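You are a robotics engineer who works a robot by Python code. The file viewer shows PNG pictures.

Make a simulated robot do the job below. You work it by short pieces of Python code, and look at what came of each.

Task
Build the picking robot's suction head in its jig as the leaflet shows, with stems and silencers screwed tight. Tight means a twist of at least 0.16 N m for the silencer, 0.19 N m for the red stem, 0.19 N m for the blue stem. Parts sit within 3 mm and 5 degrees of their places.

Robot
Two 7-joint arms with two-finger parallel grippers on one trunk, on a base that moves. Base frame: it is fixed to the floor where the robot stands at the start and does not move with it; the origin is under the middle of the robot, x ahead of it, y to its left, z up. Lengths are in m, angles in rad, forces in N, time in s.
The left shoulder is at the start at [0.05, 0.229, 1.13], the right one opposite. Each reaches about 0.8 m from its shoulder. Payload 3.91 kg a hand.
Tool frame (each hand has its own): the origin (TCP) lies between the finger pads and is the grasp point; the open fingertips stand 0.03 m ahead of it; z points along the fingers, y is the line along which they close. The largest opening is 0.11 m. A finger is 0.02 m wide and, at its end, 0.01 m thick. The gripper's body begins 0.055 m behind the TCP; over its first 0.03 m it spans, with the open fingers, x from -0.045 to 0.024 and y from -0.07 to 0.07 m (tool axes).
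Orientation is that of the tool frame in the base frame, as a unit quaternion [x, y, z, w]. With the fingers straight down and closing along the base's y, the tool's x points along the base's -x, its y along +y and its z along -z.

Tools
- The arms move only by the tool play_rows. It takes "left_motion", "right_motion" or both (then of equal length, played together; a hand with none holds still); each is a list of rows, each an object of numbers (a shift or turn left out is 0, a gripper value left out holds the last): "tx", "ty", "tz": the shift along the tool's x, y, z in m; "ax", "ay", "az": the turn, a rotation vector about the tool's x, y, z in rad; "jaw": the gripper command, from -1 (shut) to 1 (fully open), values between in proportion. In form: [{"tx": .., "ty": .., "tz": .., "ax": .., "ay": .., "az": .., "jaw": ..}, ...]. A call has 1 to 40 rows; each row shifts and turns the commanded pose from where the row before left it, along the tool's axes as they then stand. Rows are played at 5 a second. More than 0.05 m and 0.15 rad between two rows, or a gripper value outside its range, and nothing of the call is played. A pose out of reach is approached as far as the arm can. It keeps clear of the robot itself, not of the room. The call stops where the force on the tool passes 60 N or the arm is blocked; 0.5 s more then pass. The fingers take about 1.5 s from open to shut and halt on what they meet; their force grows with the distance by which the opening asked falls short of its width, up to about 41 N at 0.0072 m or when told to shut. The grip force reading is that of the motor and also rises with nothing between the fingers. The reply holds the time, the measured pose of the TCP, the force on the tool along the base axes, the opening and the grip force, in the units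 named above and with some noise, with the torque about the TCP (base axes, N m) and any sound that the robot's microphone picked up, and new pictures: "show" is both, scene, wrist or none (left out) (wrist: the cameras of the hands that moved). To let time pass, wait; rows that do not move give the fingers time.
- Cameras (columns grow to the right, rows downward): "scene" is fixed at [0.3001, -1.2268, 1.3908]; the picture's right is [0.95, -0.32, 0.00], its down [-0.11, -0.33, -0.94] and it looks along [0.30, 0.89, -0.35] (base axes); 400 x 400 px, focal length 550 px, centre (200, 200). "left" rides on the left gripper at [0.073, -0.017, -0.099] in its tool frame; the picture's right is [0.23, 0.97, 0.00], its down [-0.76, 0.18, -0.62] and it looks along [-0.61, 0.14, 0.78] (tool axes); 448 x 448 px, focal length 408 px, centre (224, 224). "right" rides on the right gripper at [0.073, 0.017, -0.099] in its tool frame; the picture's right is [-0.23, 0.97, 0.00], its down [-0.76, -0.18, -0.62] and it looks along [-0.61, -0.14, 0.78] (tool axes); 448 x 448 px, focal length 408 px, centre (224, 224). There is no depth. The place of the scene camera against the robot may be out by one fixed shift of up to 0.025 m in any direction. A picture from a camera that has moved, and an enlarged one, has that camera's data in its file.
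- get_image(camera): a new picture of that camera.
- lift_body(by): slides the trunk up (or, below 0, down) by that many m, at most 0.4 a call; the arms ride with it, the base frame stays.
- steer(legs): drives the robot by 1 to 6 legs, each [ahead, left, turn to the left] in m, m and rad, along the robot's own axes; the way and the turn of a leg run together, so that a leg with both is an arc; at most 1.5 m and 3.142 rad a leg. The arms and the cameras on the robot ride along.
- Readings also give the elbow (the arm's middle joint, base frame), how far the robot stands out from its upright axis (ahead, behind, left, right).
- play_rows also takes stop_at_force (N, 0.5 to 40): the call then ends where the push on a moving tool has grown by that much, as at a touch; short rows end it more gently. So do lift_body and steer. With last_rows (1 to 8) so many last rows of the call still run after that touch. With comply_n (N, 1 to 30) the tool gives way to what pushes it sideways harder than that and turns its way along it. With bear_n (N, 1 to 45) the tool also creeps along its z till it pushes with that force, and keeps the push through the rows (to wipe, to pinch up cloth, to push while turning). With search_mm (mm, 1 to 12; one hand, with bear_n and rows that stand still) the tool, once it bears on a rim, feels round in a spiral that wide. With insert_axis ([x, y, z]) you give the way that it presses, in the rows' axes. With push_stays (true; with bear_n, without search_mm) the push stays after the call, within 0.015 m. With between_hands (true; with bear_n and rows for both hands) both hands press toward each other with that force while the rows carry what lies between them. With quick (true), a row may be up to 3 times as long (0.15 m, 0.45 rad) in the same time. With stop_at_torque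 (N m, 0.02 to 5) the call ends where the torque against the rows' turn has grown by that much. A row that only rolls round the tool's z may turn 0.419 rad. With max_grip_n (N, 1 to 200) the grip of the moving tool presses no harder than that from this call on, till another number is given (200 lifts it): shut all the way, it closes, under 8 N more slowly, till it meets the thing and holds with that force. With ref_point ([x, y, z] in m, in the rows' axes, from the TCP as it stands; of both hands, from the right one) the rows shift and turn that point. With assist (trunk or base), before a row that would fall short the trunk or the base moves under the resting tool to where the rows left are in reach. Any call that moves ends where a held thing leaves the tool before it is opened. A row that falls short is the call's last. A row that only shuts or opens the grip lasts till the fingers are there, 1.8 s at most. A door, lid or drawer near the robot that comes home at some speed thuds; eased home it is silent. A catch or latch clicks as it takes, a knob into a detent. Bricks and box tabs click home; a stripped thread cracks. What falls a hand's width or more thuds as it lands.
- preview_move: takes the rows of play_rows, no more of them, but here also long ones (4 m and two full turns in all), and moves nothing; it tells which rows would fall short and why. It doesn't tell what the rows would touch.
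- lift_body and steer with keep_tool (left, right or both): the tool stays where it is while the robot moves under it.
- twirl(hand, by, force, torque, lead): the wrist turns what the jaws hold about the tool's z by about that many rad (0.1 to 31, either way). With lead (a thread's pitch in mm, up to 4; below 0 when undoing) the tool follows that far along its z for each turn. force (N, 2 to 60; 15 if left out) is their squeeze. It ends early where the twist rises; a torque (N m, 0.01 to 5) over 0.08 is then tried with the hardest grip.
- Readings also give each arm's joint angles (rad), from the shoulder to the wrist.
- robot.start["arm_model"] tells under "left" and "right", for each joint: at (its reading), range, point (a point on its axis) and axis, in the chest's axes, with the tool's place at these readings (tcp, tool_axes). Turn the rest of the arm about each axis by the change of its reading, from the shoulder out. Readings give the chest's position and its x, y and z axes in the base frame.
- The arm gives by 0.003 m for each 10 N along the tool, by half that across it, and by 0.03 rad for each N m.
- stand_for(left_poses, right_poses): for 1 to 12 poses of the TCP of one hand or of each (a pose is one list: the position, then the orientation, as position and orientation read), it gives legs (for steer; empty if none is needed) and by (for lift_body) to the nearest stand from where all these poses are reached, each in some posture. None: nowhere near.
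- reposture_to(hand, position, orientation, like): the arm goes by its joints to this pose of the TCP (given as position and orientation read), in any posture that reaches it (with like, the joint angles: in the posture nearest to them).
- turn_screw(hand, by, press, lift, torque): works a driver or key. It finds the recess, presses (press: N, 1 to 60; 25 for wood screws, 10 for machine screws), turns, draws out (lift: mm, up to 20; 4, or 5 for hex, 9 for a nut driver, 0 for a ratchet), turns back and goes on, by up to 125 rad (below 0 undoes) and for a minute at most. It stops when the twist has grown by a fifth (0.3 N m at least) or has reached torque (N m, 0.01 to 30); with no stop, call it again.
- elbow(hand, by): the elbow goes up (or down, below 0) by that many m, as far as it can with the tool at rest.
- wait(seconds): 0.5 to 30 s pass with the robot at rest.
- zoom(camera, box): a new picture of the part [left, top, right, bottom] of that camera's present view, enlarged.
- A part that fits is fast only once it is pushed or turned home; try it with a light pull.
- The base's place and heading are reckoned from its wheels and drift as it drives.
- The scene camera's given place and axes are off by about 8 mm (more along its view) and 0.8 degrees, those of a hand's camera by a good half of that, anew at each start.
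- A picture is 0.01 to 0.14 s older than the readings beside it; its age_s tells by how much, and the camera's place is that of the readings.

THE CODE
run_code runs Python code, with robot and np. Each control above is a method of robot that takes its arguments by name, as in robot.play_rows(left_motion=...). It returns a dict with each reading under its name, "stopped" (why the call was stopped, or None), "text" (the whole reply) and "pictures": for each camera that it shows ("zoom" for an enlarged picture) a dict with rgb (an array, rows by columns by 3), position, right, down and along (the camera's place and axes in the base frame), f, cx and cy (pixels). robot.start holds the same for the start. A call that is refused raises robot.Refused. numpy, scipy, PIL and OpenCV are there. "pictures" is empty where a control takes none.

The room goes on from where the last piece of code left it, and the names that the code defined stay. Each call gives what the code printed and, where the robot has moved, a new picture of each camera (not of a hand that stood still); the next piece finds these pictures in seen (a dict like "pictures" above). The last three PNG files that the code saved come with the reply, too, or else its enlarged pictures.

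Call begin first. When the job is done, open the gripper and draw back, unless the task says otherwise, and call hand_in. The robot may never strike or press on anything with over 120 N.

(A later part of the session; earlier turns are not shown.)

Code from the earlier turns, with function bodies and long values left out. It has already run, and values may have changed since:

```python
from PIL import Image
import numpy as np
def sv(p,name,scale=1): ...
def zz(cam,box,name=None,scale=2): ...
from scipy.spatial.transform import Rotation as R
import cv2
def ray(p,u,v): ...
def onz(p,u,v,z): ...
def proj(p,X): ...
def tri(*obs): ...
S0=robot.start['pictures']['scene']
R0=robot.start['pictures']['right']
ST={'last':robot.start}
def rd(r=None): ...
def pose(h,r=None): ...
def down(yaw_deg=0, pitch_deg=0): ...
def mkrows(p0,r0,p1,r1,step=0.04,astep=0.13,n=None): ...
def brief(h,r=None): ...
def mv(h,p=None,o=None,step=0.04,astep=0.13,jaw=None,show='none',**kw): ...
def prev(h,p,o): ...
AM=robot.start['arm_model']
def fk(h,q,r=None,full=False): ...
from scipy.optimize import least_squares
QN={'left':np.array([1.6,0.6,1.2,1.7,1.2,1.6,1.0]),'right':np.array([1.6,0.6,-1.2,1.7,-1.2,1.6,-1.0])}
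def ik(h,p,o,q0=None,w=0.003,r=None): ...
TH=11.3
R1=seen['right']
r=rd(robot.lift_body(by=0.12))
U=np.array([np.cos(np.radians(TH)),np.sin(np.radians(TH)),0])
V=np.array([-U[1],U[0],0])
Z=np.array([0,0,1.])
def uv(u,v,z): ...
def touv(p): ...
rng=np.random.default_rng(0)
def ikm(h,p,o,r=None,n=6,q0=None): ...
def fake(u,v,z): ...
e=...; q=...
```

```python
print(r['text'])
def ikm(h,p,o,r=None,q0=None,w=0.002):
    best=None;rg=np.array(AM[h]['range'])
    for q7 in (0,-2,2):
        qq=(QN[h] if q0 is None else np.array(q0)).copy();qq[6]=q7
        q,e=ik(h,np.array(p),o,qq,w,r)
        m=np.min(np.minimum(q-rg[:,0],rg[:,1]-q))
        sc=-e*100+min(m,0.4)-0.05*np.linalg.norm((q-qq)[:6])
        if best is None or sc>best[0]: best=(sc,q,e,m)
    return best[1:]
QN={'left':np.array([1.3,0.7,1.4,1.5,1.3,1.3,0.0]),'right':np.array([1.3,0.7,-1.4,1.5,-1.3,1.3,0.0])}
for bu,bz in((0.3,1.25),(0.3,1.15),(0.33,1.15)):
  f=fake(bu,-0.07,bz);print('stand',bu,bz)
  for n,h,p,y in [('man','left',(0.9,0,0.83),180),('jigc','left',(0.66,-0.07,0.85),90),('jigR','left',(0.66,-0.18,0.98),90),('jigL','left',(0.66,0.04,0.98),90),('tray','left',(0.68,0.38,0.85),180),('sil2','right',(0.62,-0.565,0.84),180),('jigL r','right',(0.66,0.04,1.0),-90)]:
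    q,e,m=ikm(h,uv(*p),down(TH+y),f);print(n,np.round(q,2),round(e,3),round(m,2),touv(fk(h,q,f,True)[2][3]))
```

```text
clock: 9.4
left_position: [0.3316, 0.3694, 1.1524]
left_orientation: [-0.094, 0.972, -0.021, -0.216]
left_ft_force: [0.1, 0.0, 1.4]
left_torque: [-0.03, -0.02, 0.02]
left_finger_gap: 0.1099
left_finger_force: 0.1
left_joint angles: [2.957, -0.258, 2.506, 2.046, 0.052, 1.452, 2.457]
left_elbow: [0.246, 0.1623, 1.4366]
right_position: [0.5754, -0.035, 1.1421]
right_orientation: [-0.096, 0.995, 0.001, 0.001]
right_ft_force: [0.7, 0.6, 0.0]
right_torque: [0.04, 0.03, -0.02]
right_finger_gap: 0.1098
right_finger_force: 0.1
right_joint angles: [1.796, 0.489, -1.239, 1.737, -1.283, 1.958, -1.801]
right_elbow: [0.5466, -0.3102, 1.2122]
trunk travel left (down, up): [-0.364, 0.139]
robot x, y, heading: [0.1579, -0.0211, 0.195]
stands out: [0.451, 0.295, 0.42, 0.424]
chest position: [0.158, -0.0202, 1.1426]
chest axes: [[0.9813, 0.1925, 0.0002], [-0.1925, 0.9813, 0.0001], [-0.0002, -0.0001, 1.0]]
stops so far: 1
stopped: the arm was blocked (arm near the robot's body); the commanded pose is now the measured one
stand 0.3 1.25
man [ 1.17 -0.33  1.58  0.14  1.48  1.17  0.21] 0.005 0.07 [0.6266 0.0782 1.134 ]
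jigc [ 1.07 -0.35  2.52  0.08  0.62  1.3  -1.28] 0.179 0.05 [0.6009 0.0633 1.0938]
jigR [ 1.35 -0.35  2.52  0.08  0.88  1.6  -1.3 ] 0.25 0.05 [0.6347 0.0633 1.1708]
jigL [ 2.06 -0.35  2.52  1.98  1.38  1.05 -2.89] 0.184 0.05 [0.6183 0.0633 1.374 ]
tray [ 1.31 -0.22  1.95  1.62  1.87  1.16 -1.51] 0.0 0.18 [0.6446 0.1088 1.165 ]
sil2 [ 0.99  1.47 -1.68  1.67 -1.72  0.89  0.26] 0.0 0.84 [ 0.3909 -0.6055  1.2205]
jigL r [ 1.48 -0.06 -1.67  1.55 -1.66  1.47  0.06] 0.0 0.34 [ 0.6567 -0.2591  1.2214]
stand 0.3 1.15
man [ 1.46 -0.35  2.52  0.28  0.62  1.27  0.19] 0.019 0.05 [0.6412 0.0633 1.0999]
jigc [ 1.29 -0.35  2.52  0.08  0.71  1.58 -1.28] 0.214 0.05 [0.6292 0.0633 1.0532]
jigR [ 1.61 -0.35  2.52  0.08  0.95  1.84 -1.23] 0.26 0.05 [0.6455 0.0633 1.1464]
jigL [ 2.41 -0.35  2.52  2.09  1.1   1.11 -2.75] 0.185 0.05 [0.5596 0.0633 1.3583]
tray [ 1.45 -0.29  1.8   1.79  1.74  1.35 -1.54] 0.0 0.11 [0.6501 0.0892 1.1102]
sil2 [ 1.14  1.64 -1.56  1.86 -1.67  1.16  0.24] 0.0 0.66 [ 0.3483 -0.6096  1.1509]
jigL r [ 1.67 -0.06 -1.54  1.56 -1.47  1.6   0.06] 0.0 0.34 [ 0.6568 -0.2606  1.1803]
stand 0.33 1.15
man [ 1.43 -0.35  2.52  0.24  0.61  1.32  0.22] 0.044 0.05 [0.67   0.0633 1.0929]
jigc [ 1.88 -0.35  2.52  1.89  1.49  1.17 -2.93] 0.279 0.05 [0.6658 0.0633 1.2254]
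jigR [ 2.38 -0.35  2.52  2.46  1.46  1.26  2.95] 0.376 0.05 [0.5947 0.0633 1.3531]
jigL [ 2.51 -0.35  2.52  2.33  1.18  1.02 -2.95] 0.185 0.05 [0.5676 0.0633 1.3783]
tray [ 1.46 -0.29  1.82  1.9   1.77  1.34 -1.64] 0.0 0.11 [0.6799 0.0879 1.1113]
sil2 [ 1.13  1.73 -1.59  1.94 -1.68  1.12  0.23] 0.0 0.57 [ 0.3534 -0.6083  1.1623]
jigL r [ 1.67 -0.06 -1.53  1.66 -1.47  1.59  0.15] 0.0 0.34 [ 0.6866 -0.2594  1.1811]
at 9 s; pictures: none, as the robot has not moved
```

```python
QN={'left':np.array([1.3,0.7,-1.4,1.5,-1.3,1.3,0.0]),'right':np.array([1.3,0.7,-1.4,1.5,-1.3,1.3,0.0])}
for bu,bz in((0.3,1.25),(0.3,1.15),(0.33,1.2)):
  f=fake(bu,-0.07,bz);print('stand',bu,bz)
  for n,h,p,y in [('man','left',(0.9,0,0.83),180),('jigc','left',(0.66,-0.07,0.85),90),('jigR','left',(0.66,-0.18,0.98),90),('jigL','left',(0.66,0.04,0.98),90),('tray','left',(0.68,0.38,0.85),180)]:
    q,e,m=ikm(h,uv(*p),down(TH+y),f);print(n,np.round(q,2),round(e,3),round(m,2),touv(fk(h,q,f,True)[2][3]))
pt=uv(0.52,0.25,1.10)
q,e,m=ikm('left',pt,down(TH+180));print(q,e,m)
try:
    r=rd(robot.reposture_to(hand='left',position=list(pt),orientation=list(down(TH+180).as_quat()),like=list(q)));print(r['text'])
except robot.Refused as ex: print('refused',ex)
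```

```text
stand 0.3 1.25
man [ 1.18 -0.19 -1.69  0.14 -1.59  1.18  0.36] 0.005 0.11 [0.6273 0.0806 1.134 ]
jigc [ 1.2   0.24 -1.83  1.67 -1.98  1.28 -0.03] 0.0 0.64 [0.6327 0.2144 1.1338]
jigR [ 1.45 -0.07 -1.7   1.54 -1.69  1.45  0.05] 0.0 0.33 [0.6553 0.118  1.2096]
jigL [ 1.39  0.66 -1.65  2.09 -1.79  1.48 -0.13] 0.0 0.43 [0.6024 0.3334 1.2014]
tray [ 1.05  1.31 -1.63  1.62 -1.75  1.02  0.37] 0.0 0.89 [0.436  0.4532 1.1997]
stand 0.3 1.15
man [ 1.37  0.07 -1.67  0.7  -1.61  1.35  0.64] 0.0 0.47 [0.6542 0.1597 1.0872]
jigc [ 1.38  0.28 -1.72  1.84 -1.81  1.42  0.02] 0.0 0.58 [0.6469 0.2264 1.0886]
jigR [ 1.63 -0.06 -1.57  1.57 -1.51  1.57  0.06] 0.0 0.34 [0.6577 0.1207 1.1686]
jigL [ 1.57  0.67 -1.5   2.12 -1.54  1.63 -0.11] 0.0 0.37 [0.6059 0.3351 1.1506]
tray [ 1.2   1.44 -1.52  1.79 -1.69  1.28  0.37] 0.0 0.72 [0.4056 0.4639 1.1296]
stand 0.33 1.2
man [ 1.29  0.13 -1.7   0.85 -1.67  1.27  0.75] 0.0 0.53 [0.6773 0.1797 1.1123]
jigc [ 1.28  0.27 -1.8   1.87 -1.94  1.37  0.1 ] 0.0 0.64 [0.6695 0.2229 1.1073]
jigR [ 1.54 -0.07 -1.64  1.66 -1.61  1.51  0.16] 0.0 0.34 [0.6878 0.1188 1.1889]
jigL [ 1.47  0.68 -1.57  2.23 -1.68  1.57 -0.03] 0.0 0.29 [0.6316 0.3393 1.1739]
tray [ 1.1   1.47 -1.6   1.82 -1.75  1.11  0.4 ] 0.0 0.69 [0.426  0.4653 1.1763]
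[ 1.7419  1.177  -1.2612  2.0215 -1.2917  1.9571  0.9134] 1.620077941357342e-05 0.05000001277623811
refused it found no way there; nothing moved
at 9 s; pictures: scene
```

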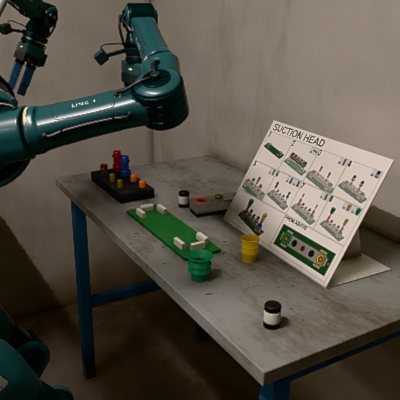

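```python
def path(h,qa,qb,n=8):
    for s in np.linspace(0,1,n+1):
        q=np.array(qa)*(1-s)+np.array(qb)*s;p,o,pts=fk(h,q,full=True)
        print(' %.2f'%s,'tcp',np.round(touv(p),2),'wrist',np.round(touv(pts[5]),2),'elbow',np.round(touv(pts[3]),2))
qa=ST['last']['left_joint angles']
qb=[2.1,0.1,1.4,1.7,0.6,0.9,1.5]
qc=[1.3,0.5,0,1.4,0,0.2,0.8]
qd=[1.7,0.9,-1.3,1.7,-1.2,1.6,0.6]
path('left',qa,qb,4);print();path('left',qb,qc,4);print();path('left',qc,qd,4)
```

```text
0.00 tcp [0.4  0.3  1.15] wrist [0.48 0.3  1.32] elbow [0.27 0.11 1.44]
 0.25 tcp [0.41 0.37 1.12] wrist [0.47 0.38 1.3 ] elbow [0.33 0.14 1.42]
 0.50 tcp [0.39 0.46 1.11] wrist [0.45 0.45 1.29] elbow [0.39 0.17 1.39]
 0.75 tcp [0.35 0.55 1.13] wrist [0.42 0.5  1.3 ] elbow [0.43 0.2  1.35]
 1.00 tcp [0.3  0.62 1.19] wrist [0.4  0.52 1.32] elbow [0.46 0.23 1.3 ]

 0.00 tcp [0.3  0.62 1.19] wrist [0.4  0.52 1.32] elbow [0.46 0.23 1.3 ]
 0.25 tcp [0.24 0.63 1.35] wrist [0.39 0.51 1.38] elbow [0.48 0.26 1.25]
 0.50 tcp [0.29 0.57 1.51] wrist [0.43 0.47 1.42] elbow [0.49 0.28 1.2 ]
 0.75 tcp [0.45 0.46 1.59] wrist [0.51 0.42 1.42] elbow [0.49 0.3  1.14]
 1.00 tcp [0.65 0.36 1.54] wrist [0.61 0.36 1.35] elbow [0.47 0.33 1.09]

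 0.00 tcp [0.65 0.36 1.54] wrist [0.61 0.36 1.35] elbow [0.47 0.33 1.09]
 0.25 tcp [0.61 0.18 1.53] wrist [0.6  0.3  1.38] elbow [0.46 0.35 1.12]
 0.50 tcp [0.6  0.06 1.41] wrist [0.6  0.25 1.37] elbow [0.45 0.37 1.14]
 0.75 tcp [0.62 0.05 1.25] wrist [0.61 0.22 1.33] elbow [0.43 0.39 1.16]
 1.00 tcp [0.62 0.14 1.11] wrist [0.61 0.21 1.28] elbow [0.41 0.41 1.17]
at 9 s; pictures: none, as the robot has not moved
```

```python
def goq(h,q):
    p,o=fk(h,q)
    try:
        r=rd(robot.reposture_to(hand=h,position=[float(x) for x in p],orientation=[float(x) for x in o.as_quat()],like=[float(x) for x in q]))
        print('->',r[h+'_joint angles'],touv(r[h+'_position']),r['stopped'],r['clock']);return r['stopped'] is None
    except robot.Refused as ex:
        print('refused',ex);return False
qb=[2.0,0.0,1.2,1.6,0.3,0.8,1.5];qb2=[1.65,0.3,0.6,1.45,0.15,0.5,1.15]
qc=[1.3,0.6,0,1.3,0,0.3,0.8];qc2=[1.5,0.9,-0.65,1.45,-0.6,0.9,0.7]
qd=[1.7,1.15,-1.3,1.7,-1.2,1.6,0.6]
for q in (qb,qb2,qc,qc2,qd):
    print(touv(fk('left',q)[0]))
    if not goq('left',q): break
```

```text
[0.3213 0.6107 1.3344]
-> [2.117, -0.033, 1.323, 1.6, 0.068, 0.777, 1.663] [0.3213 0.6096 1.3336] None 11.9
[0.3706 0.539  1.5561]
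-> [2.281, -0.098, 1.461, 1.454, -1.45, 1.004, 2.039] [0.3698 0.539  1.5561] None 14.4
[0.6575 0.4024 1.5303]
refused it found no way there; nothing moved
at 14 s; pictures: scene, left
```

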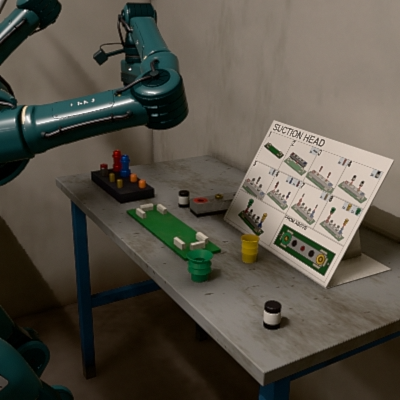

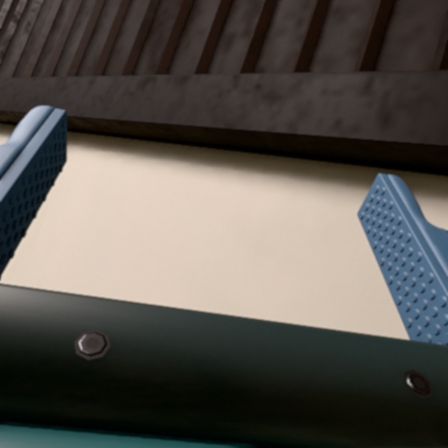

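```python
print(touv(ST['last']['left_elbow']))
r=rd(robot.elbow(hand='left',by=-0.25));print(r['text'])
```

```text
[0.4387 0.1662 1.3489]
clock: 17.1
left_position: [0.2591, 0.6015, 1.557]
left_orientation: [-0.048, -0.397, -0.315, 0.861]
left_ft_force: [1.1, 0.2, 0.1]
left_torque: [0.01, 0.03, 0.0]
left_finger_gap: 0.1099
left_finger_force: 0.0
left_joint angles: [1.562, 0.431, 0.449, 1.454, 0.592, 0.56, 0.84]
left_elbow: [0.4101, 0.4006, 1.1613]
left hand out of reach, approached as far as the arm can: row 1
right_position: [0.5764, -0.0352, 1.1408]
right_orientation: [-0.096, 0.995, 0.001, 0.001]
right_ft_force: [-0.5, -0.2, 0.6]
right_torque: [-0.01, 0.06, -0.04]
right_finger_gap: 0.1098
right_finger_force: 0.1
right_joint angles: [1.791, 0.489, -1.239, 1.74, -1.286, 1.957, -1.801]
right_elbow: [0.547, -0.3111, 1.2106]
trunk travel left (down, up): [-0.364, 0.139]
robot x, y, heading: [0.1578, -0.0211, 0.195]
stands out: [0.452, 0.295, 0.654, 0.424]
chest position: [0.1582, -0.0203, 1.1442]
chest axes: [[0.9813, 0.1925, -0.0005], [-0.1925, 0.9813, 0.0001], [0.0005, 0.0, 1.0]]
stops so far: 1
at 17 s; pictures: scene
```

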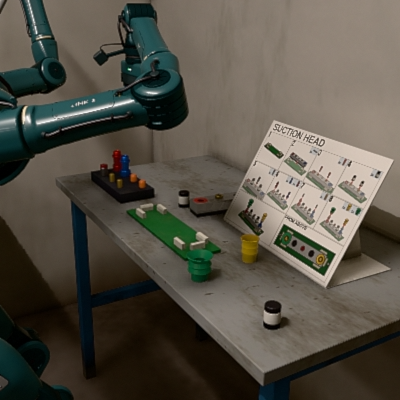

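```python
r=rd(robot.lift_body(by=0.09));print(r['chest position'],r['stopped'],r['left_joint angles'])
qc2=[1.5,0.9,-0.65,1.45,-0.6,0.9,0.7]
path('left',r['left_joint angles'],qc2,4)
ok=goq('left',qc2)
```

```text
[0.1585, -0.021, 1.2329] None [1.564, 0.429, 0.449, 1.454, 0.59, 0.56, 0.841]
 0.00 tcp [0.37 0.54 1.64] wrist [0.48 0.45 1.52] elbow [0.48 0.31 1.25]
 0.25 tcp [0.39 0.42 1.69] wrist [0.49 0.41 1.54] elbow [0.47 0.34 1.25]
 0.50 tcp [0.45 0.3  1.69] wrist [0.52 0.38 1.53] elbow [0.45 0.37 1.24]
 0.75 tcp [0.55 0.21 1.63] wrist [0.56 0.35 1.51] elbow [0.43 0.39 1.24]
 1.00 tcp [0.65 0.17 1.51] wrist [0.6  0.34 1.46] elbow [0.41 0.41 1.23]
-> [1.513, 0.915, -0.681, 1.454, -0.569, 0.888, 0.684] [0.6483 0.1684 1.5072] None 21.3
at 21 s; pictures: scene, right, left
```

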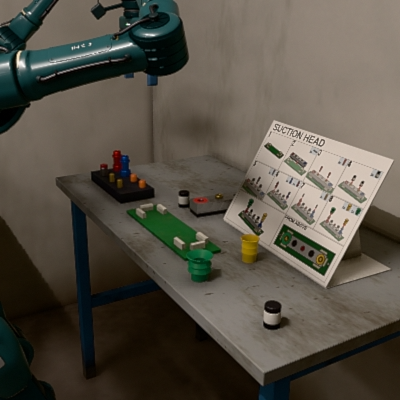

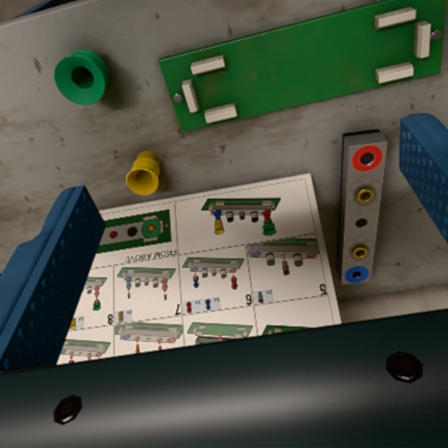

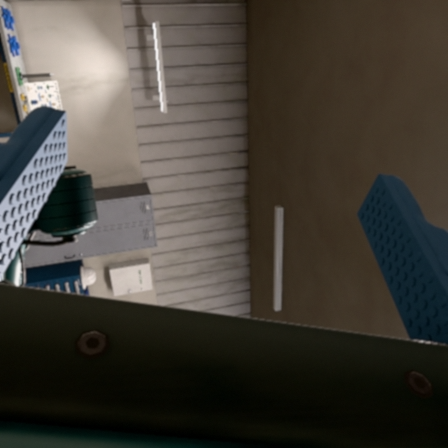

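```python
R2=seen['right']
pt=uv(0.56,0.25,1.13)
q,e,m=ikm('left',pt,down(TH+180));print(q,e,m)
path('left',ST['last']['left_joint angles'],q,4)
ok=goq('left',q)
z=robot.zoom(camera='right',box=[90,170,340,400])['pictures']['zoom']
Image.fromarray(z['rgb']).rotate(180).resize((900,900),Image.LANCZOS).save('a.png')
zz('right',[150,0,448,298],'b.png')
```

```text
[ 1.6109  1.1407 -1.3304  1.9485 -1.4502  1.8214  0.8286] 1.3260440521286692e-05 0.18570224979105632
 0.00 tcp [0.65 0.17 1.51] wrist [0.6  0.34 1.46] elbow [0.4  0.41 1.24]
 0.25 tcp [0.64 0.13 1.39] wrist [0.59 0.31 1.43] elbow [0.39 0.42 1.24]
 0.50 tcp [0.62 0.14 1.28] wrist [0.59 0.29 1.4 ] elbow [0.38 0.43 1.24]
 0.75 tcp [0.6  0.19 1.19] wrist [0.58 0.26 1.36] elbow [0.36 0.44 1.24]
 1.00 tcp [0.56 0.25 1.13] wrist [0.56 0.25 1.32] elbow [0.35 0.45 1.24]
-> [1.583, 1.143, -1.311, 1.957, -1.466, 1.82, 0.833] [0.5608 0.2515 1.129 ] None 23.1
at 23 s; pictures: scene, left, a.png, b.png
```

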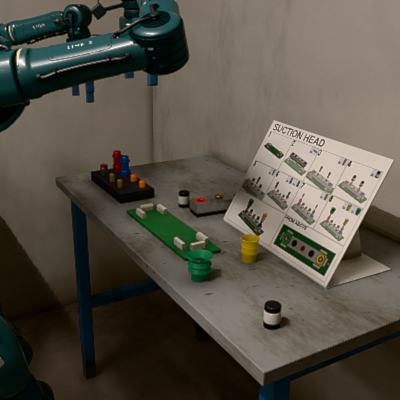

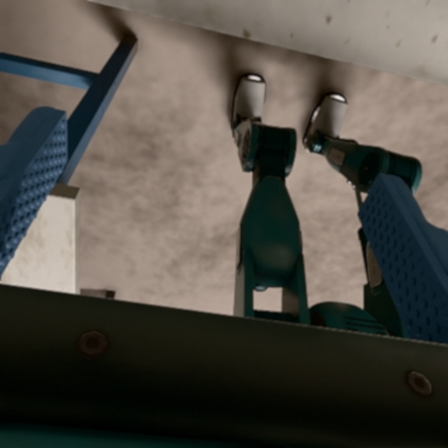

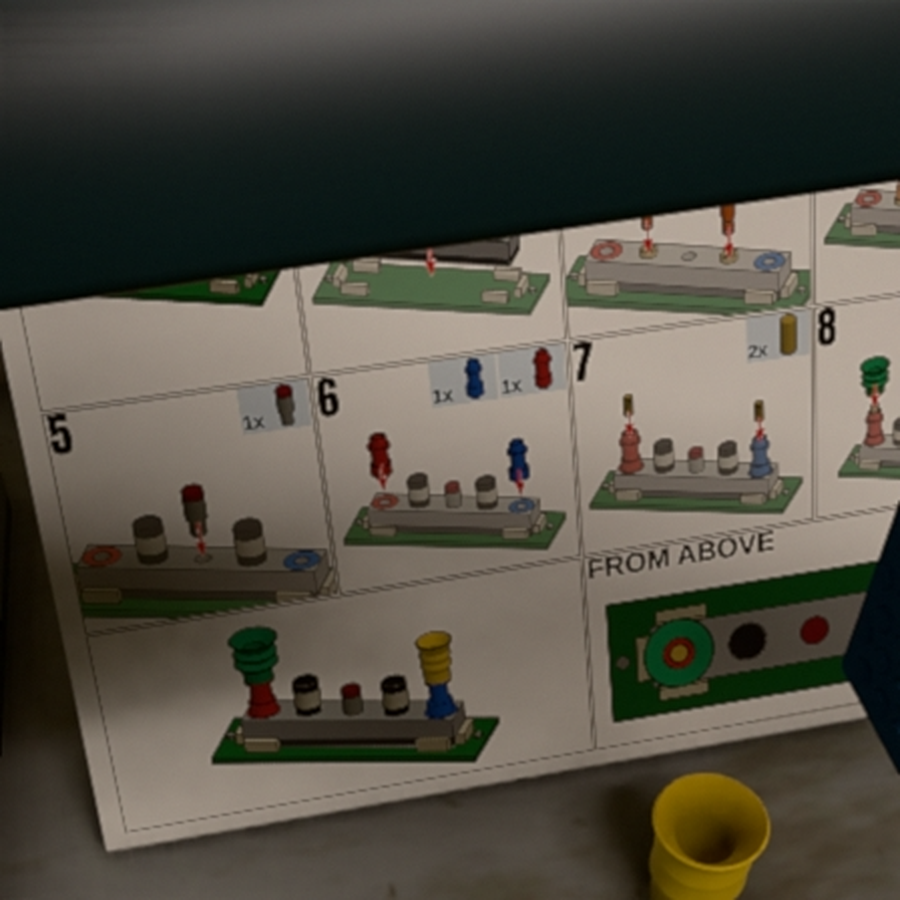

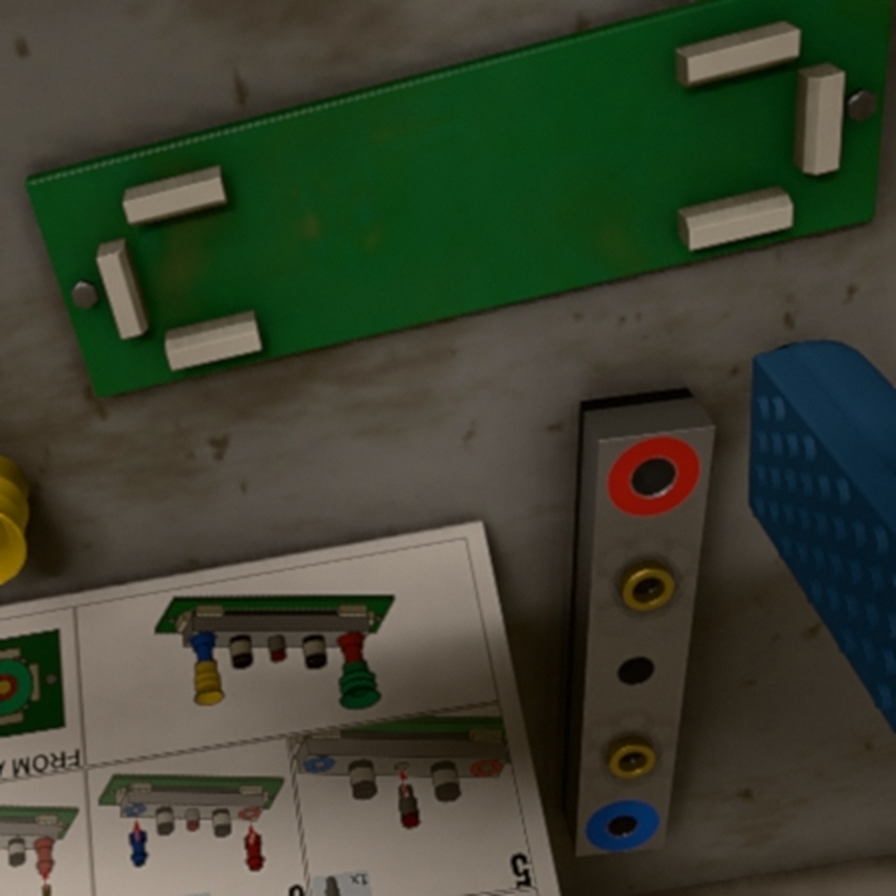

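```python
print('leaf corner',touv(tri((R1,326,216),(R2,310.5,173.5))[0]))
print('table edge',touv(onz(seen['left'],300,48,0.80)))
r=rd(robot.steer(legs=[[0.09,0,0]]));print(r['robot x, y, heading'],r['stopped'],touv(r['chest position']))
r=mv('left',uv(0.60,0.25,1.12),down(TH+150,15));brief('left')
```

```text
leaf corner [ 0.8304 -0.0745  0.8005]
table edge [0.5376 0.1669 0.8   ]
[0.2454, -0.0041, 0.186] None [ 0.2417 -0.0516  1.2375]
left t 26.0 p [0.5384 0.3626 1.1206] ypr [161.2 -14.9   0.1] F [0.6, -0.2, -0.4] T [0.01, 0.03, 0.03] gap 0.1099 gf 0.1 stop None
at 26 s; pictures: scene, right, left
```

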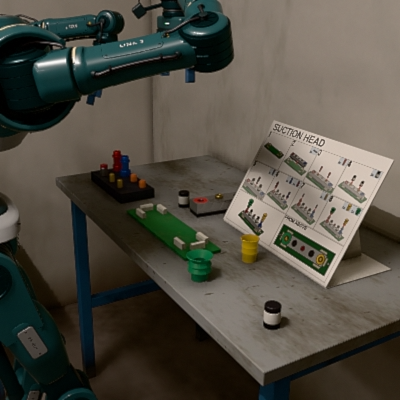

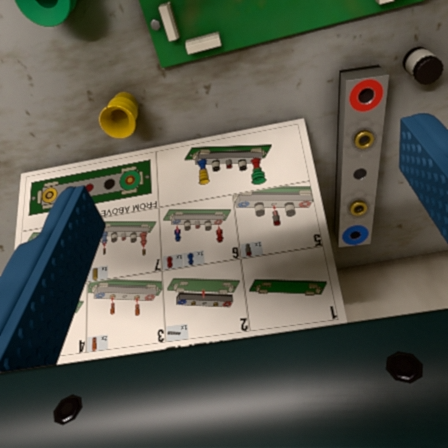

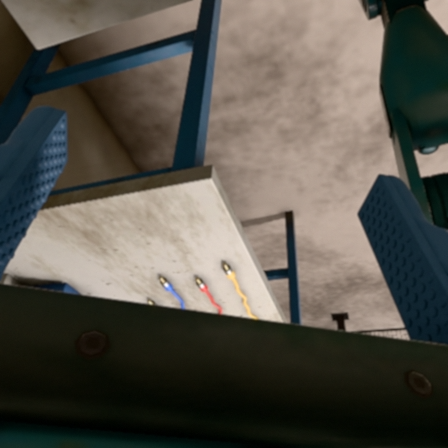

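```python
R3=seen['right']
r=rd(robot.steer(legs=[[0.08,-0.01,0.01]]));print(r['robot x, y, heading'],r['stopped'],touv(r['chest position']))
R4=robot.get_image(camera='right')['pictures']['right']
for n,a,b in [('leaf bl',(310.5,173.5),(303,119)),('red',(367.5,158),(366.5,94.5)),('b1',(365.5,195),(364.5,139.5)),('mid',(361,223),(360,174)),('b2',(359.5,252.5),(358.5,208)),('blue',(356.5,274.5),(354.5,235))]:
    X,e=tri((R2,*a),(R3,*b));print(n,touv(X),e)
X,e=tri((S0,274,120),(R3,345,323));print('leaf top',touv(X),e)
```

```text
[0.3275, 0.0032, 0.199] None [ 0.3199 -0.0623  1.2379]
leaf bl [ 0.8215 -0.0774  0.8142] [0.0007, 0.0007]
red [ 0.7886 -0.0051  0.8546] [0.0001, 0.0001]
b1 [ 0.8472 -0.0092  0.8561] [0.0002, 0.0002]
mid [ 0.9023 -0.0151  0.8501] [0.0003, 0.0003]
b2 [ 0.9513 -0.0216  0.8618] [0.0003, 0.0003]
blue [ 1.0099 -0.0264  0.8524] [0.0003, 0.0003]
leaf top [ 0.9586 -0.087   1.0615] [0.0125, 0.0125]
at 28 s; pictures: scene, right, left
```

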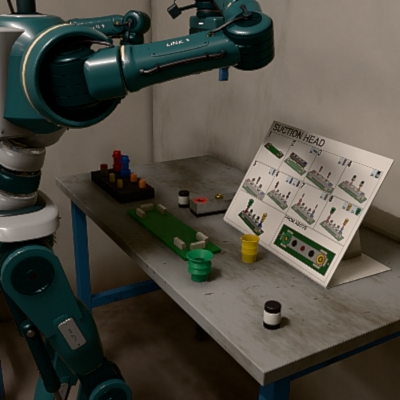

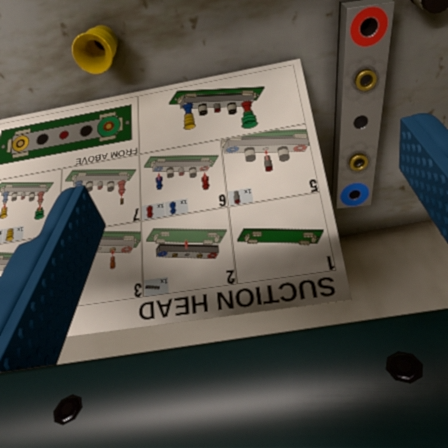

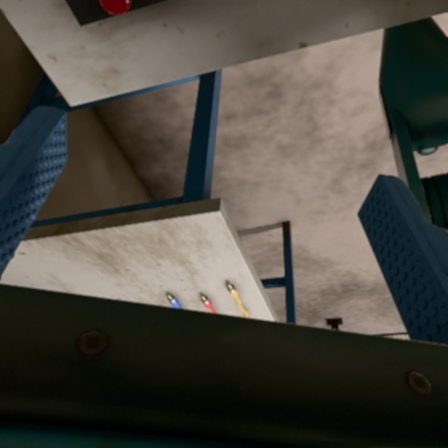

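```python
def yawof(o): return (o*R.from_quat([0,1,0,0]).inv()).as_euler('ZYX',degrees=True)[0]
def go(h,p=None,o=None,step=0.04,astep=0.13,check=True,**kw):
    p0,o0=pose(h)
    p1=p0 if p is None else np.array(p,float); o1=o0 if o is None else o
    if check:
        t=robot.preview_move(**{h+'_motion':mkrows(p0,o0,p1,o1,0.05,0.15)})['text']
        if 'every row is in reach' not in t: raise RuntimeError(t)
    r=mv(h,p1,o1,step,astep,**kw)
    if r['stopped']: print('STOPPED',r['stopped'])
    if 'out of reach' in r['text']: print('OUT OF REACH')
    return r
def bt(h,r=None):
    r=r or ST['last'];p,o=pose(h,r)
    e=(o*R.from_quat([0,1,0,0]).inv()).as_euler('ZYX',degrees=True);e[0]=(e[0]-TH)%360
    print(h,'t',r['clock'],'uvz',touv(p),'ypr',np.round(e,1),'F',np.round(touv(r[h+'_ft_force']),1),'T',np.round(touv(r[h+'_torque']),2),'gap',r[h+'_finger_gap'],'gf',r[h+'_finger_force'],'stop',r['stopped'])
def D(y,p=0): return down(TH+y,p)
go('right',uv(0.66,-0.36,1.15),D(-90));bt('right');print(ST['last']['right_joint angles'])
go('left',uv(0.72,0.18,1.05),D(90));bt('left');print(ST['last']['left_joint angles'])
```

```text
right t 30.6 uvz [ 0.6619 -0.3595  1.1518] ypr [270.1  -0.    0.2] F [ 0.6 -0.1  0.4] T [-0.03  0.03 -0.01] gap 0.1098 gf 0.0 stop None
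[1.923, 1.293, -1.571, 2.192, -1.292, 1.787, -0.635]
left t 33.0 uvz [0.7195 0.1782 1.05  ] ypr [89.8 -0.   0.2] F [-0.2 -0.2  0.1] T [ 0.02 -0.    0.04] gap 0.1099 gf 0.2 stop None
[1.51, 1.026, -1.496, 2.053, -1.588, 1.606, -0.555]
at 33 s; pictures: scene, right, left
```

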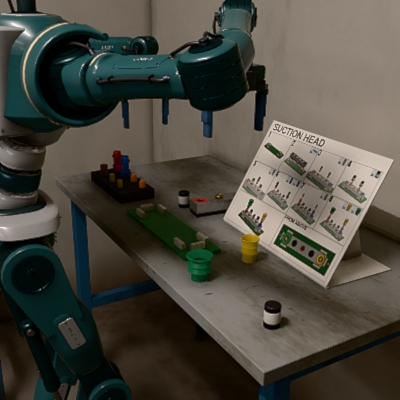

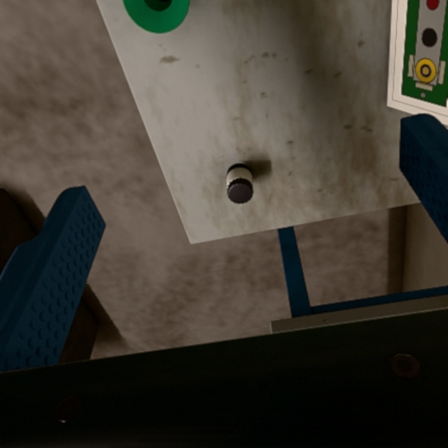

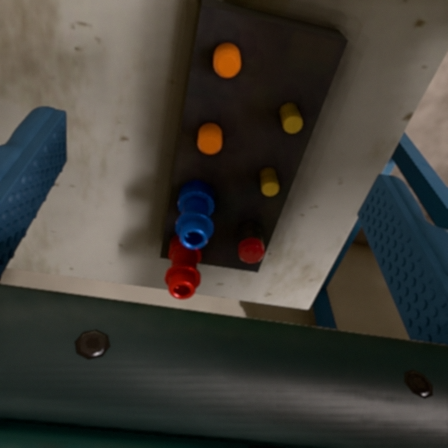

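```python
def nommount(h,p,r):
    P,O=pose(h,r)
    return O.inv().apply(np.array(p['position'])-P), O.inv().as_matrix()@np.array([p['right'],p['down'],p['along']]).T
MN={h:nommount(h,robot.start['pictures'][h],robot.start) for h in('left','right')}
print(MN)
def lookpos(h,X,o,z,px=(224,140)):
    t,M=MN[h];d=o.apply(M@np.array([(px[0]-224)/408.2,(px[1]-224)/408.2,1]));c=o.apply(t)
    s=(X[2]-(z+c[2]))/d[2]
    return np.array([X[0]-c[0]-s*d[0],X[1]-c[1]-s*d[1],z])
def shot(h,box=None):
    r=robot.get_image(camera=h) if box is None else robot.zoom(camera=h,box=[float(b) for b in box])
    p=dict(r['pictures'][h if box is None else 'zoom']);p['h']=h
    return p
VL=[]
X=uv(0.75,0.03,0.83)
for y,z in ((90,1.05),(45,1.0),(0,1.04),(135,1.0),(180,1.05),(225,1.02),(180,0.98),(90,0.97)):
    o=D(y);p=lookpos('left',X,o,z)
    try:
        if y==135: go('left',lookpos('left',X,D(70),1.05),D(70))
        go('left',p,o)
    except RuntimeError as ex: print(y,z,ex);continue
    rd(robot.wait(seconds=0.5));bt('left');VL.append(shot('left'))
def mosaic(ps,name,cols=4,scale=1):
    ims=[np.asarray(p['rgb'] if isinstance(p,dict) else p) for p in ps]
    while len(ims)%cols: ims.append(np.zeros_like(ims[0]))
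    a=np.vstack([np.hstack(ims[i:i+cols]) for i in range(0,len(ims),cols)]);sv({'rgb':a},name,scale)
mosaic(VL,'a.png');print({k:v for k,v in VL[0].items() if k!='rgb'})
```

```text
{'left': (array([ 0.0722, -0.0169, -0.0975]), array([[ 0.2268, -0.7613, -0.6074],
       [ 0.9739,  0.1773,  0.1417],
       [-0.0002, -0.6237,  0.7817]])), 'right': (array([ 0.0731,  0.0181, -0.0989]), array([[-0.2277, -0.764 , -0.6037],
       [ 0.9737, -0.1783, -0.1417],
       [ 0.0007, -0.6202,  0.7845]]))}
left t 35.1 uvz [ 0.7723 -0.0555  1.05  ] ypr [90.   0.1 -0.1] F [-0.3  0.7  0.1] T [-0.02  0.   -0.01] gap 0.1099 gf 0.0 stop None
left t 37.4 uvz [ 0.7162 -0.0218  0.9996] ypr [44.9 -0.3 -0. ] F [-0.2  0.1  1. ] T [ 0.    0.01 -0.02] gap 0.1099 gf 0.1 stop None
left t 39.6 uvz [0.6691 0.0117 1.0408] ypr [ 0.1 -0.2 -0.1] F [0.1 0.1 0.6] T [-0.    0.03  0.02] gap 0.1099 gf 0.2 stop None
left t 44.9 uvz [ 0.8027 -0.0026  0.9996] ypr [135.   -0.1   0.1] F [-0.3  0.2  0. ] T [ 0.03 -0.02  0.  ] gap 0.1099 gf 0.0 stop None
left t 47.2 uvz [0.8357 0.0502 1.0504] ypr [180.1   0.1  -0.1] F [ 0.1 -0.1  0.3] T [-0.01 -0.01  0.03] gap 0.1099 gf 0.1 stop None
left t 49.6 uvz [0.7865 0.0913 1.0218] ypr [225.2   0.1   0.2] F [0.4 0.4 0.6] T [0.01 0.01 0.01] gap 0.1099 gf 0.0 stop None
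left t 51.8 uvz [0.8012 0.0406 0.9793] ypr [180.1  -0.1  -0.2] F [-0.7  0.1  0.1] T [-0.01  0.   -0.01] gap 0.1099 gf 0.1 stop None
left t 55.4 uvz [ 0.7601 -0.0141  0.9703] ypr [90.   0.3 -0.2] F [ 0.4  0.8 -0.9] T [0.03 0.   0.  ] gap 0.1099 gf 0.0 stop None
{'position': array([0.7993, 0.0263, 1.1475]), 'right': array([-0.9106, -0.4135, -0.0008]), 'down': array([-0.3241,  0.7124,  0.6225]), 'along': array([-0.2568,  0.567 , -0.7826]), 'f': 408.2, 'cx': 224.0, 'cy': 224.0, 'age_s': 0.072, 'h': 'left'}
at 55 s; pictures: scene, left, a.png
```

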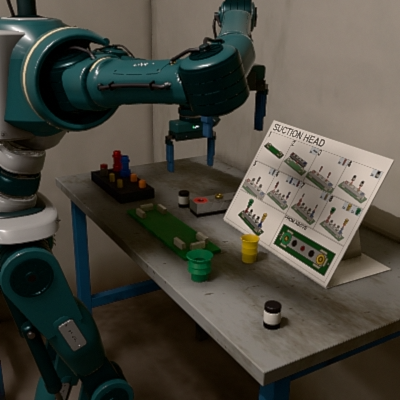

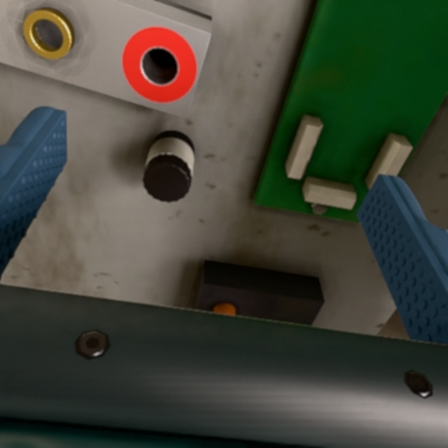

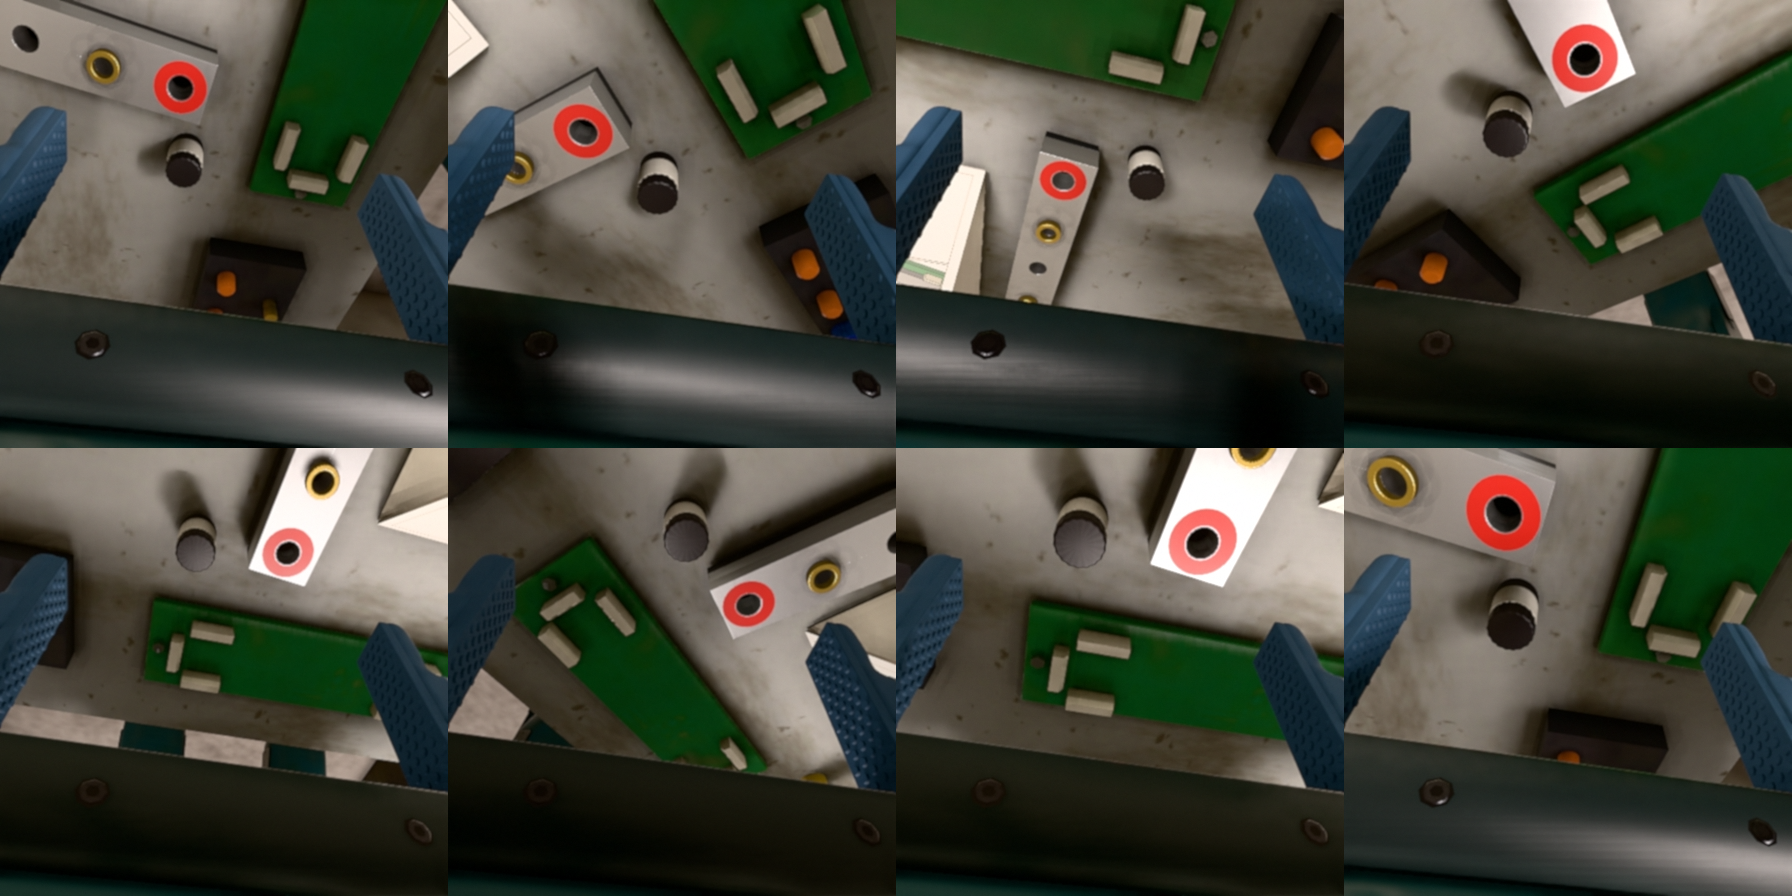

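```python
ps=[shot('left') for i in range(6)]
print(np.array([list(p['position'])+list(p['along']) for p in ps]))
rs=[robot.wait(seconds=0.5) for i in range(6)]
print(np.array([r['left_position']+r['left_orientation']+r['left_joint angles'] for r in rs]))
print(np.array([fk('left',r['left_joint angles'],r)[0] for r in rs]))
print(robot.get_image(camera='left').keys())
from scipy import ndimage as ndi
def circfit(P):
    A=np.c_[2*P,np.ones(len(P))];s=np.linalg.lstsq(A,(P**2).sum(1),rcond=None)[0]
    c=s[:2];r_=np.sqrt(s[2]+c@c)
    f=least_squares(lambda x:np.linalg.norm(P-x[:2],axis=1)-x[2],[*c,r_],loss='soft_l1',f_scale=0.0002)
    return f.x[:2],f.x[2],np.std(f.fun)
def backz(p,px,z):
    px=np.asarray(px,float);d=np.array(p['along'])+np.outer((px[:,0]-p['cx'])/p['f'],p['right'])+np.outer((px[:,1]-p['cy'])/p['f'],p['down'])
    o=np.array(p['position']);return o+d*((z-o[2])/d[:,2])[:,None]
def sample(img,px):
    px=np.asarray(px);sh=px.shape[:-1];q=px.reshape(-1,2)
    return ndi.map_coordinates(img,[q[:,1]-0.5,q[:,0]-0.5],order=1,mode='nearest').reshape(sh)
def chan(p,kind):
    a=np.asarray(p['rgb']).astype(float);r_,g,b=a[...,0],a[...,1],a[...,2]
    return {'red':r_-(g+b)/2,'blue':b-(r_+g)/2,'yel':(r_+g)/2-b,'green':g-(r_+b)/2,'dark':-(r_+g+b)/3,'light':(r_+g+b)/3,'orange':r_-b}[kind]
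def ringfit(p,c,rad,kind,w=0.005,it=3,arc=None):
    # edge of a level circle whose inside is higher in channel kind
    img=ndi.gaussian_filter(chan(p,kind),0.7);c=np.array(c,float)
    for k in range(it):
        th=np.linspace(0,2*np.pi,90,endpoint=False) if arc is None else np.radians(np.linspace(arc[0],arc[1],70))
        ww=w if k==0 else min(w,max(w/2,0.0015))
        rr=np.linspace(max(rad-ww,0.0005),rad+ww,61)
        P=c+np.stack([np.outer(np.cos(th),rr),np.outer(np.sin(th),rr),np.zeros((len(th),61))],-1)
        px=proj(p,P);v=sample(img,px);g=ndi.gaussian_filter1d(-np.gradient(v,axis=1),1.5,axis=1)
        j=g.argmax(1);gm=g.max(1);ok=(gm>0.35*np.median(gm))&(j>0)&(j<60)&(px[:,-1].min(1)>1)&(px[:,-1].max(1)<447)
        Q=P[np.arange(len(th)),j][ok][:,:2]
        c2,rad,sd=circfit(Q);c[:2]=c2
    return c,rad,sd,int(ok.sum())
for p in VL:
    m=chan(p,'red')>70;m&=(np.asarray(p['rgb'])[...,1].astype(float)-np.asarray(p['rgb'])[...,2])<25
    lab,n=ndi.label(m);k=np.argmax(ndi.sum(m,lab,range(1,n+1)))+1;cy,cx=ndi.center_of_mass(lab==k)
    c,rad,sd,n=ringfit(p,onz(p,cx+.5,cy+.5,0.845),0.02,'red');print(touv(c),round(rad,4),round(sd,5),n)
    p['obs']={'red':proj(p,c)}
```

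```text
[[ 0.7798  0.0657  1.0695 -0.2557  0.5639 -0.7852]
 [ 0.7798  0.0657  1.0695 -0.2557  0.5639 -0.7852]
 [ 0.7798  0.0657  1.0695 -0.2557  0.5639 -0.7852]
 [ 0.7798  0.0657  1.0695 -0.2557  0.5639 -0.7852]
 [ 0.7798  0.0657  1.0695 -0.2557  0.5639 -0.7852]
 [ 0.7798  0.0657  1.0695 -0.2557  0.5639 -0.7852]]
[[ 0.7481  0.1352  0.9703  0.774  -0.633   0.002   0.      1.433   0.391
  -1.627   1.686  -1.712   1.475  -0.271 ]
 [ 0.7481  0.1352  0.9703  0.774  -0.633   0.002   0.      1.433   0.391
  -1.627   1.686  -1.712   1.475  -0.271 ]
 [ 0.7481  0.1352  0.9703  0.774  -0.633   0.002   0.      1.433   0.391
  -1.627   1.686  -1.712   1.475  -0.271 ]
 [ 0.7481  0.1352  0.9703  0.774  -0.633   0.002   0.      1.433   0.391
  -1.627   1.686  -1.712   1.475  -0.271 ]
 [ 0.7481  0.1352  0.9703  0.774  -0.633   0.002   0.      1.433   0.391
  -1.627   1.686  -1.712   1.475  -0.271 ]
 [ 0.7481  0.1352  0.9703  0.774  -0.633   0.002   0.      1.433   0.391
  -1.627   1.686  -1.712   1.475  -0.271 ]]
[[0.7471 0.1352 0.9696]
 [0.7471 0.1352 0.9696]
 [0.7471 0.1352 0.9696]
 [0.7471 0.1352 0.9696]
 [0.7471 0.1352 0.9696]
 [0.7471 0.1352 0.9696]]
dict_keys(['stopped', 'text', 'taken', 'pictures'])
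[ 0.7958 -0.0154  0.845 ] 0.0198 0.00011 90
[ 0.7933 -0.0126  0.845 ] 0.0198 0.00012 90
[ 0.7913 -0.0107  0.845 ] 0.0196 0.00014 90
[ 0.7967 -0.0112  0.845 ] 0.0197 9e-05 90
[ 0.7982 -0.0094  0.845 ] 0.0197 0.00013 90
[ 0.7964 -0.0082  0.845 ] 0.0196 0.00015 90
[ 0.7974 -0.0099  0.845 ] 0.0196 0.00011 90
[ 0.7956 -0.0127  0.845 ] 0.0199 8e-05 90
at 58 s; pictures: scene
```

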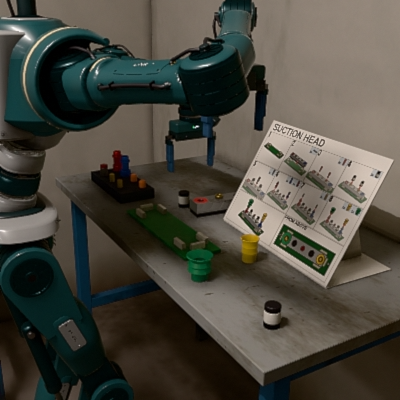

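```python
CAL={'left':np.zeros(6),'right':np.zeros(6)}
def cor(p,c=None):
    if c is None: c=CAL[p['h']]
    M=np.array([p['right'],p['down'],p['along']]).T
    Uu,_,Vt=np.linalg.svd(M);M=Uu@Vt
    M2=M@R.from_rotvec(c[3:6]).as_matrix()
    q=dict(p);q['position']=np.array(p['position'])+M@c[:3];q['right'],q['down'],q['along']=M2.T
    return q
def handmask(h):
    m=np.ones((448,448),np.uint8)
    if h=='left':
        polys=[[(0,140),(35,100),(74,105),(74,170),(6,280),(0,280)],[(0,280),(448,338),(448,448),(0,448)],[(352,212),(377,168),(402,170),(448,225),(448,345),(402,340)]]
    else:
        polys=[[(0,255),(62,180),(88,180),(112,225),(60,370),(0,375)],[(0,368),(448,304),(448,448),(0,448)],[(395,115),(425,108),(448,125),(448,250),(393,170)]]
    for P in polys: cv2.fillPoly(m,[np.array(P,np.int32)],0)
    return m
def ortho(p,z,u0,u1,v0,v1,res=0.0005,mask=False):
    # picture with +u up and +v to the left
    us=np.arange(u1,u0,-res)-res/2;vs=np.arange(v1,v0,-res)-res/2
    P=us[:,None,None]*U+vs[None,:,None]*V+Z*z
    px=proj(p,P).astype(np.float32)-0.5
    im=cv2.remap(np.asarray(p['rgb']),px[...,0],px[...,1],cv2.INTER_CUBIC)
    if mask: return im,cv2.remap(handmask(p['h']),px[...,0],px[...,1],cv2.INTER_NEAREST)
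    return im
def tracks(views,z,box,res=0.0006,half=14,srch=14,thr=0.8,maxn=60):
    u0,u1,v0,v1=box;O=[]
    for p in views:
        im,m=ortho(cor(p),z,*box,res,True);g=np.log(im.astype(np.float32).mean(2)+8)
        hp=cv2.GaussianBlur(g,(0,0),1.0)-cv2.GaussianBlur(g,(0,0),5)
        sat=im.max(2).astype(int)-im.min(2)
        strong=cv2.dilate((np.abs(hp)>0.3).astype(np.uint8),np.ones((7,7)))
        m=m&(1-strong)
        O.append((hp,cv2.erode(m,np.ones((2*half+1,2*half+1)),borderValue=0)))
    T=[];used=[]
    for i,(hp,m) in enumerate(O):
        pts=cv2.goodFeaturesToTrack(hp,maxn,0.03,half,mask=m,blockSize=7)
        if pts is None: continue
        for x,y in pts[:,0].astype(int):
            if any(abs(x-a)<half and abs(y-b)<half for a,b in used): continue
            tp=hp[y-half:y+half+1,x-half:x+half+1];tr={i:(x,y)}
            for j,(h2,m2) in enumerate(O):
                if j==i or not m2[y,x]: continue
                s=half+srch
                if y<s or x<s or y+s>=h2.shape[0] or x+s>=h2.shape[1]: continue
                c=cv2.matchTemplate(h2[y-s:y+s+1,x-s:x+s+1],tp,cv2.TM_CCOEFF_NORMED)
                a,b=np.unravel_index(c.argmax(),c.shape)
                if c[a,b]<thr or min(a,b)==0 or max(a,b)==2*srch: continue
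                db=(c[a,b-1]-c[a,b+1])/(2*(c[a,b-1]-2*c[a,b]+c[a,b+1]));da=(c[a-1,b]-c[a+1,b])/(2*(c[a-1,b]-2*c[a,b]+c[a+1,b]))
                tr[j]=(x+b+db-srch,y+a+da-srch)
            if len(tr)>=3:
                used.append((x,y));T.append({j:proj(cor(views[j]),uv(u1-(yy+.5)*res,v1-(xx+.5)*res,z)) for j,(xx,yy) in tr.items()})
    return T
def BA(views,T,h,sp=0.0005,sr=0.0015,c0=None,fixcal=False):
    n=len(views);X0=np.array([tri(*[(cor(views[j]),*px) for j,px in t.items()])[0] for t in T])
    idx=[np.array([k for k,t in enumerate(T) if j in t],int) for j in range(n)];ob=[np.array([t[j] for t in T if j in t]).reshape(-1,2) for j in range(n)]
    def f(x):
        c=x[:6];d=x[6:6+6*n].reshape(n,6);X=x[6+6*n:].reshape(-1,3);res=[]
        for j in range(n):
            if len(idx[j]): res.append(((proj(cor(views[j],c+d[j]),X[idx[j]])-ob[j])/0.3).ravel())
        res.append((d/np.array([sp]*3+[sr]*3)).ravel());res.append((c-(CAL[h] if fixcal else 0))/(np.array([0.005]*3+[0.009]*3)*(0.001 if fixcal else 1)))
        return np.concatenate(res)
    s=least_squares(f,np.r_[CAL[h],np.zeros(6*n),X0.ravel()],loss='soft_l1',x_scale=0.001,max_nfev=40)
    cov=np.linalg.pinv(s.jac.T@s.jac)
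    m=sum(len(i) for i in idx)*2
    print('px med',np.median(np.abs(s.fun[:m]))*0.3,'cal',s.x[:6],'sd',np.sqrt(np.diag(cov))[:6])
    return s.x[:6],s.x[6:6+6*n].reshape(n,6),s.x[6+6*n:].reshape(-1,3)
T=tracks(VL,0.802,(0.55,0.98,-0.15,0.3));print(len(T),[sum(j in t for t in T) for j in range(len(VL))])
T=[{j:p['obs']['red'] for j,p in enumerate(VL)}]+T
c,d,X=BA(VL,T,'left');print(d);print(np.array([touv(x) for x in X]))
```

```text
66 [41, 27, 19, 36, 37, 27, 33, 34]
px med 0.13691057896497227 cal [ 0.     -0.0008 -0.0011 -0.0047 -0.0012  0.0073] sd [0.0013 0.0034 0.0041 0.0018 0.0057 0.0072]
[[-0.0004  0.0008  0.0005 -0.0022  0.0004  0.0016]
 [-0.      0.0001 -0.0003  0.0005  0.0004 -0.0004]
 [-0.0003  0.0001 -0.0006 -0.0006 -0.0009  0.0017]
 [ 0.0011 -0.0005 -0.0008 -0.0001 -0.0008 -0.0067]
 [ 0.0001  0.0001  0.0001  0.0001  0.0008 -0.0004]
 [-0.     -0.0007  0.0011  0.0002  0.0004  0.0013]
 [-0.0001 -0.0001 -0.0002 -0.0002 -0.0001 -0.0008]
 [ 0.0003  0.0003  0.0009  0.0017 -0.0004 -0.0001]]
[[ 0.7955 -0.0115  0.8401]
 [ 0.7444  0.0851  0.7993]
 [ 0.6432  0.1131  0.7995]
 [ 0.736  -0.0124  0.7995]
 [ 0.7507  0.0592  0.7984]
 [ 0.6483  0.1672  0.8221]
 [ 0.7488  0.121   0.7995]
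 [ 0.654   0.1057  0.7995]
 [ 0.783  -0.0488  0.7999]
 [ 0.7156  0.0851  0.8051]
 [ 0.8762  0.0878  0.7993]
 [ 0.8305  0.2243  0.7985]
 [ 0.6863  0.1816  0.8108]
 [ 0.7162  0.1798  0.8062]
 [ 0.8647  0.0868  0.7992]
 [ 0.6981  0.1216  0.7994]
 [ 0.6965  0.17    0.8194]
 [ 0.6993  0.1924  0.7961]
 [ 0.6752  0.1825  0.8095]
 [ 0.7135  0.1803  0.8062]
 [ 0.7416  0.1743  0.8281]
 [ 0.729  -0.0325  0.7995]
 [ 0.6091  0.0759  0.8   ]
 [ 0.7669  0.1147  0.7997]
 [ 0.8299  0.2045  0.7991]
 [ 0.8125  0.213   0.7986]
 [ 0.7459  0.0084  0.7997]
 [ 0.8952  0.2166  0.7991]
 [ 0.7341 -0.0885  0.7986]
 [ 0.7789 -0.0881  0.7991]
 [ 0.7719  0.1223  0.7996]
 [ 0.5701  0.036   0.7981]
 [ 0.7131  0.1846  0.8082]
 [ 0.6703  0.1702  0.8206]
 [ 0.5726  0.0865  0.7988]
 [ 0.7078 -0.013   0.8133]
 [ 0.5865  0.1333  0.799 ]
 [ 0.7116  0.1512  0.8032]
 [ 0.6872  0.0978  0.8021]
 [ 0.6582  0.1086  0.7995]
 [ 0.5728 -0.0506  0.7978]
 [ 0.5671 -0.0674  0.7971]
 [ 0.5853 -0.0527  0.7974]
 [ 0.604   0.0633  0.8003]
 [ 0.75    0.1682  0.8033]
 [ 0.6065 -0.0967  0.7985]
 [ 0.8095  0.0272  0.8002]
 [ 0.8675  0.0251  0.8109]
 [ 0.5778  0.0223  0.7989]
 [ 0.6155 -0.1215  0.805 ]
 [ 0.6167 -0.0717  0.8098]
 [ 0.7017 -0.018   0.8108]
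 [ 0.6166 -0.0547  0.803 ]
 [ 0.5693  0.1459  0.7998]
 [ 0.619  -0.0607  0.814 ]
 [ 0.61   -0.0301  0.8024]
 [ 0.611  -0.1092  0.8045]
 [ 0.5989  0.0263  0.7965]
 [ 0.7128  0.102   0.8035]
 [ 0.5824 -0.0966  0.798 ]
 [ 0.6328  0.1876  0.8021]
 [ 0.7077  0.0897  0.8077]
 [ 0.7435  0.2047  0.811 ]
 [ 0.7105  0.1806  0.8173]
 [ 0.7471 -0.0035  0.7995]
 [ 0.7197  0.1161  0.7994]
 [ 0.6307  0.1976  0.802 ]]
at 58 s; pictures: none, as the robot has not moved
```

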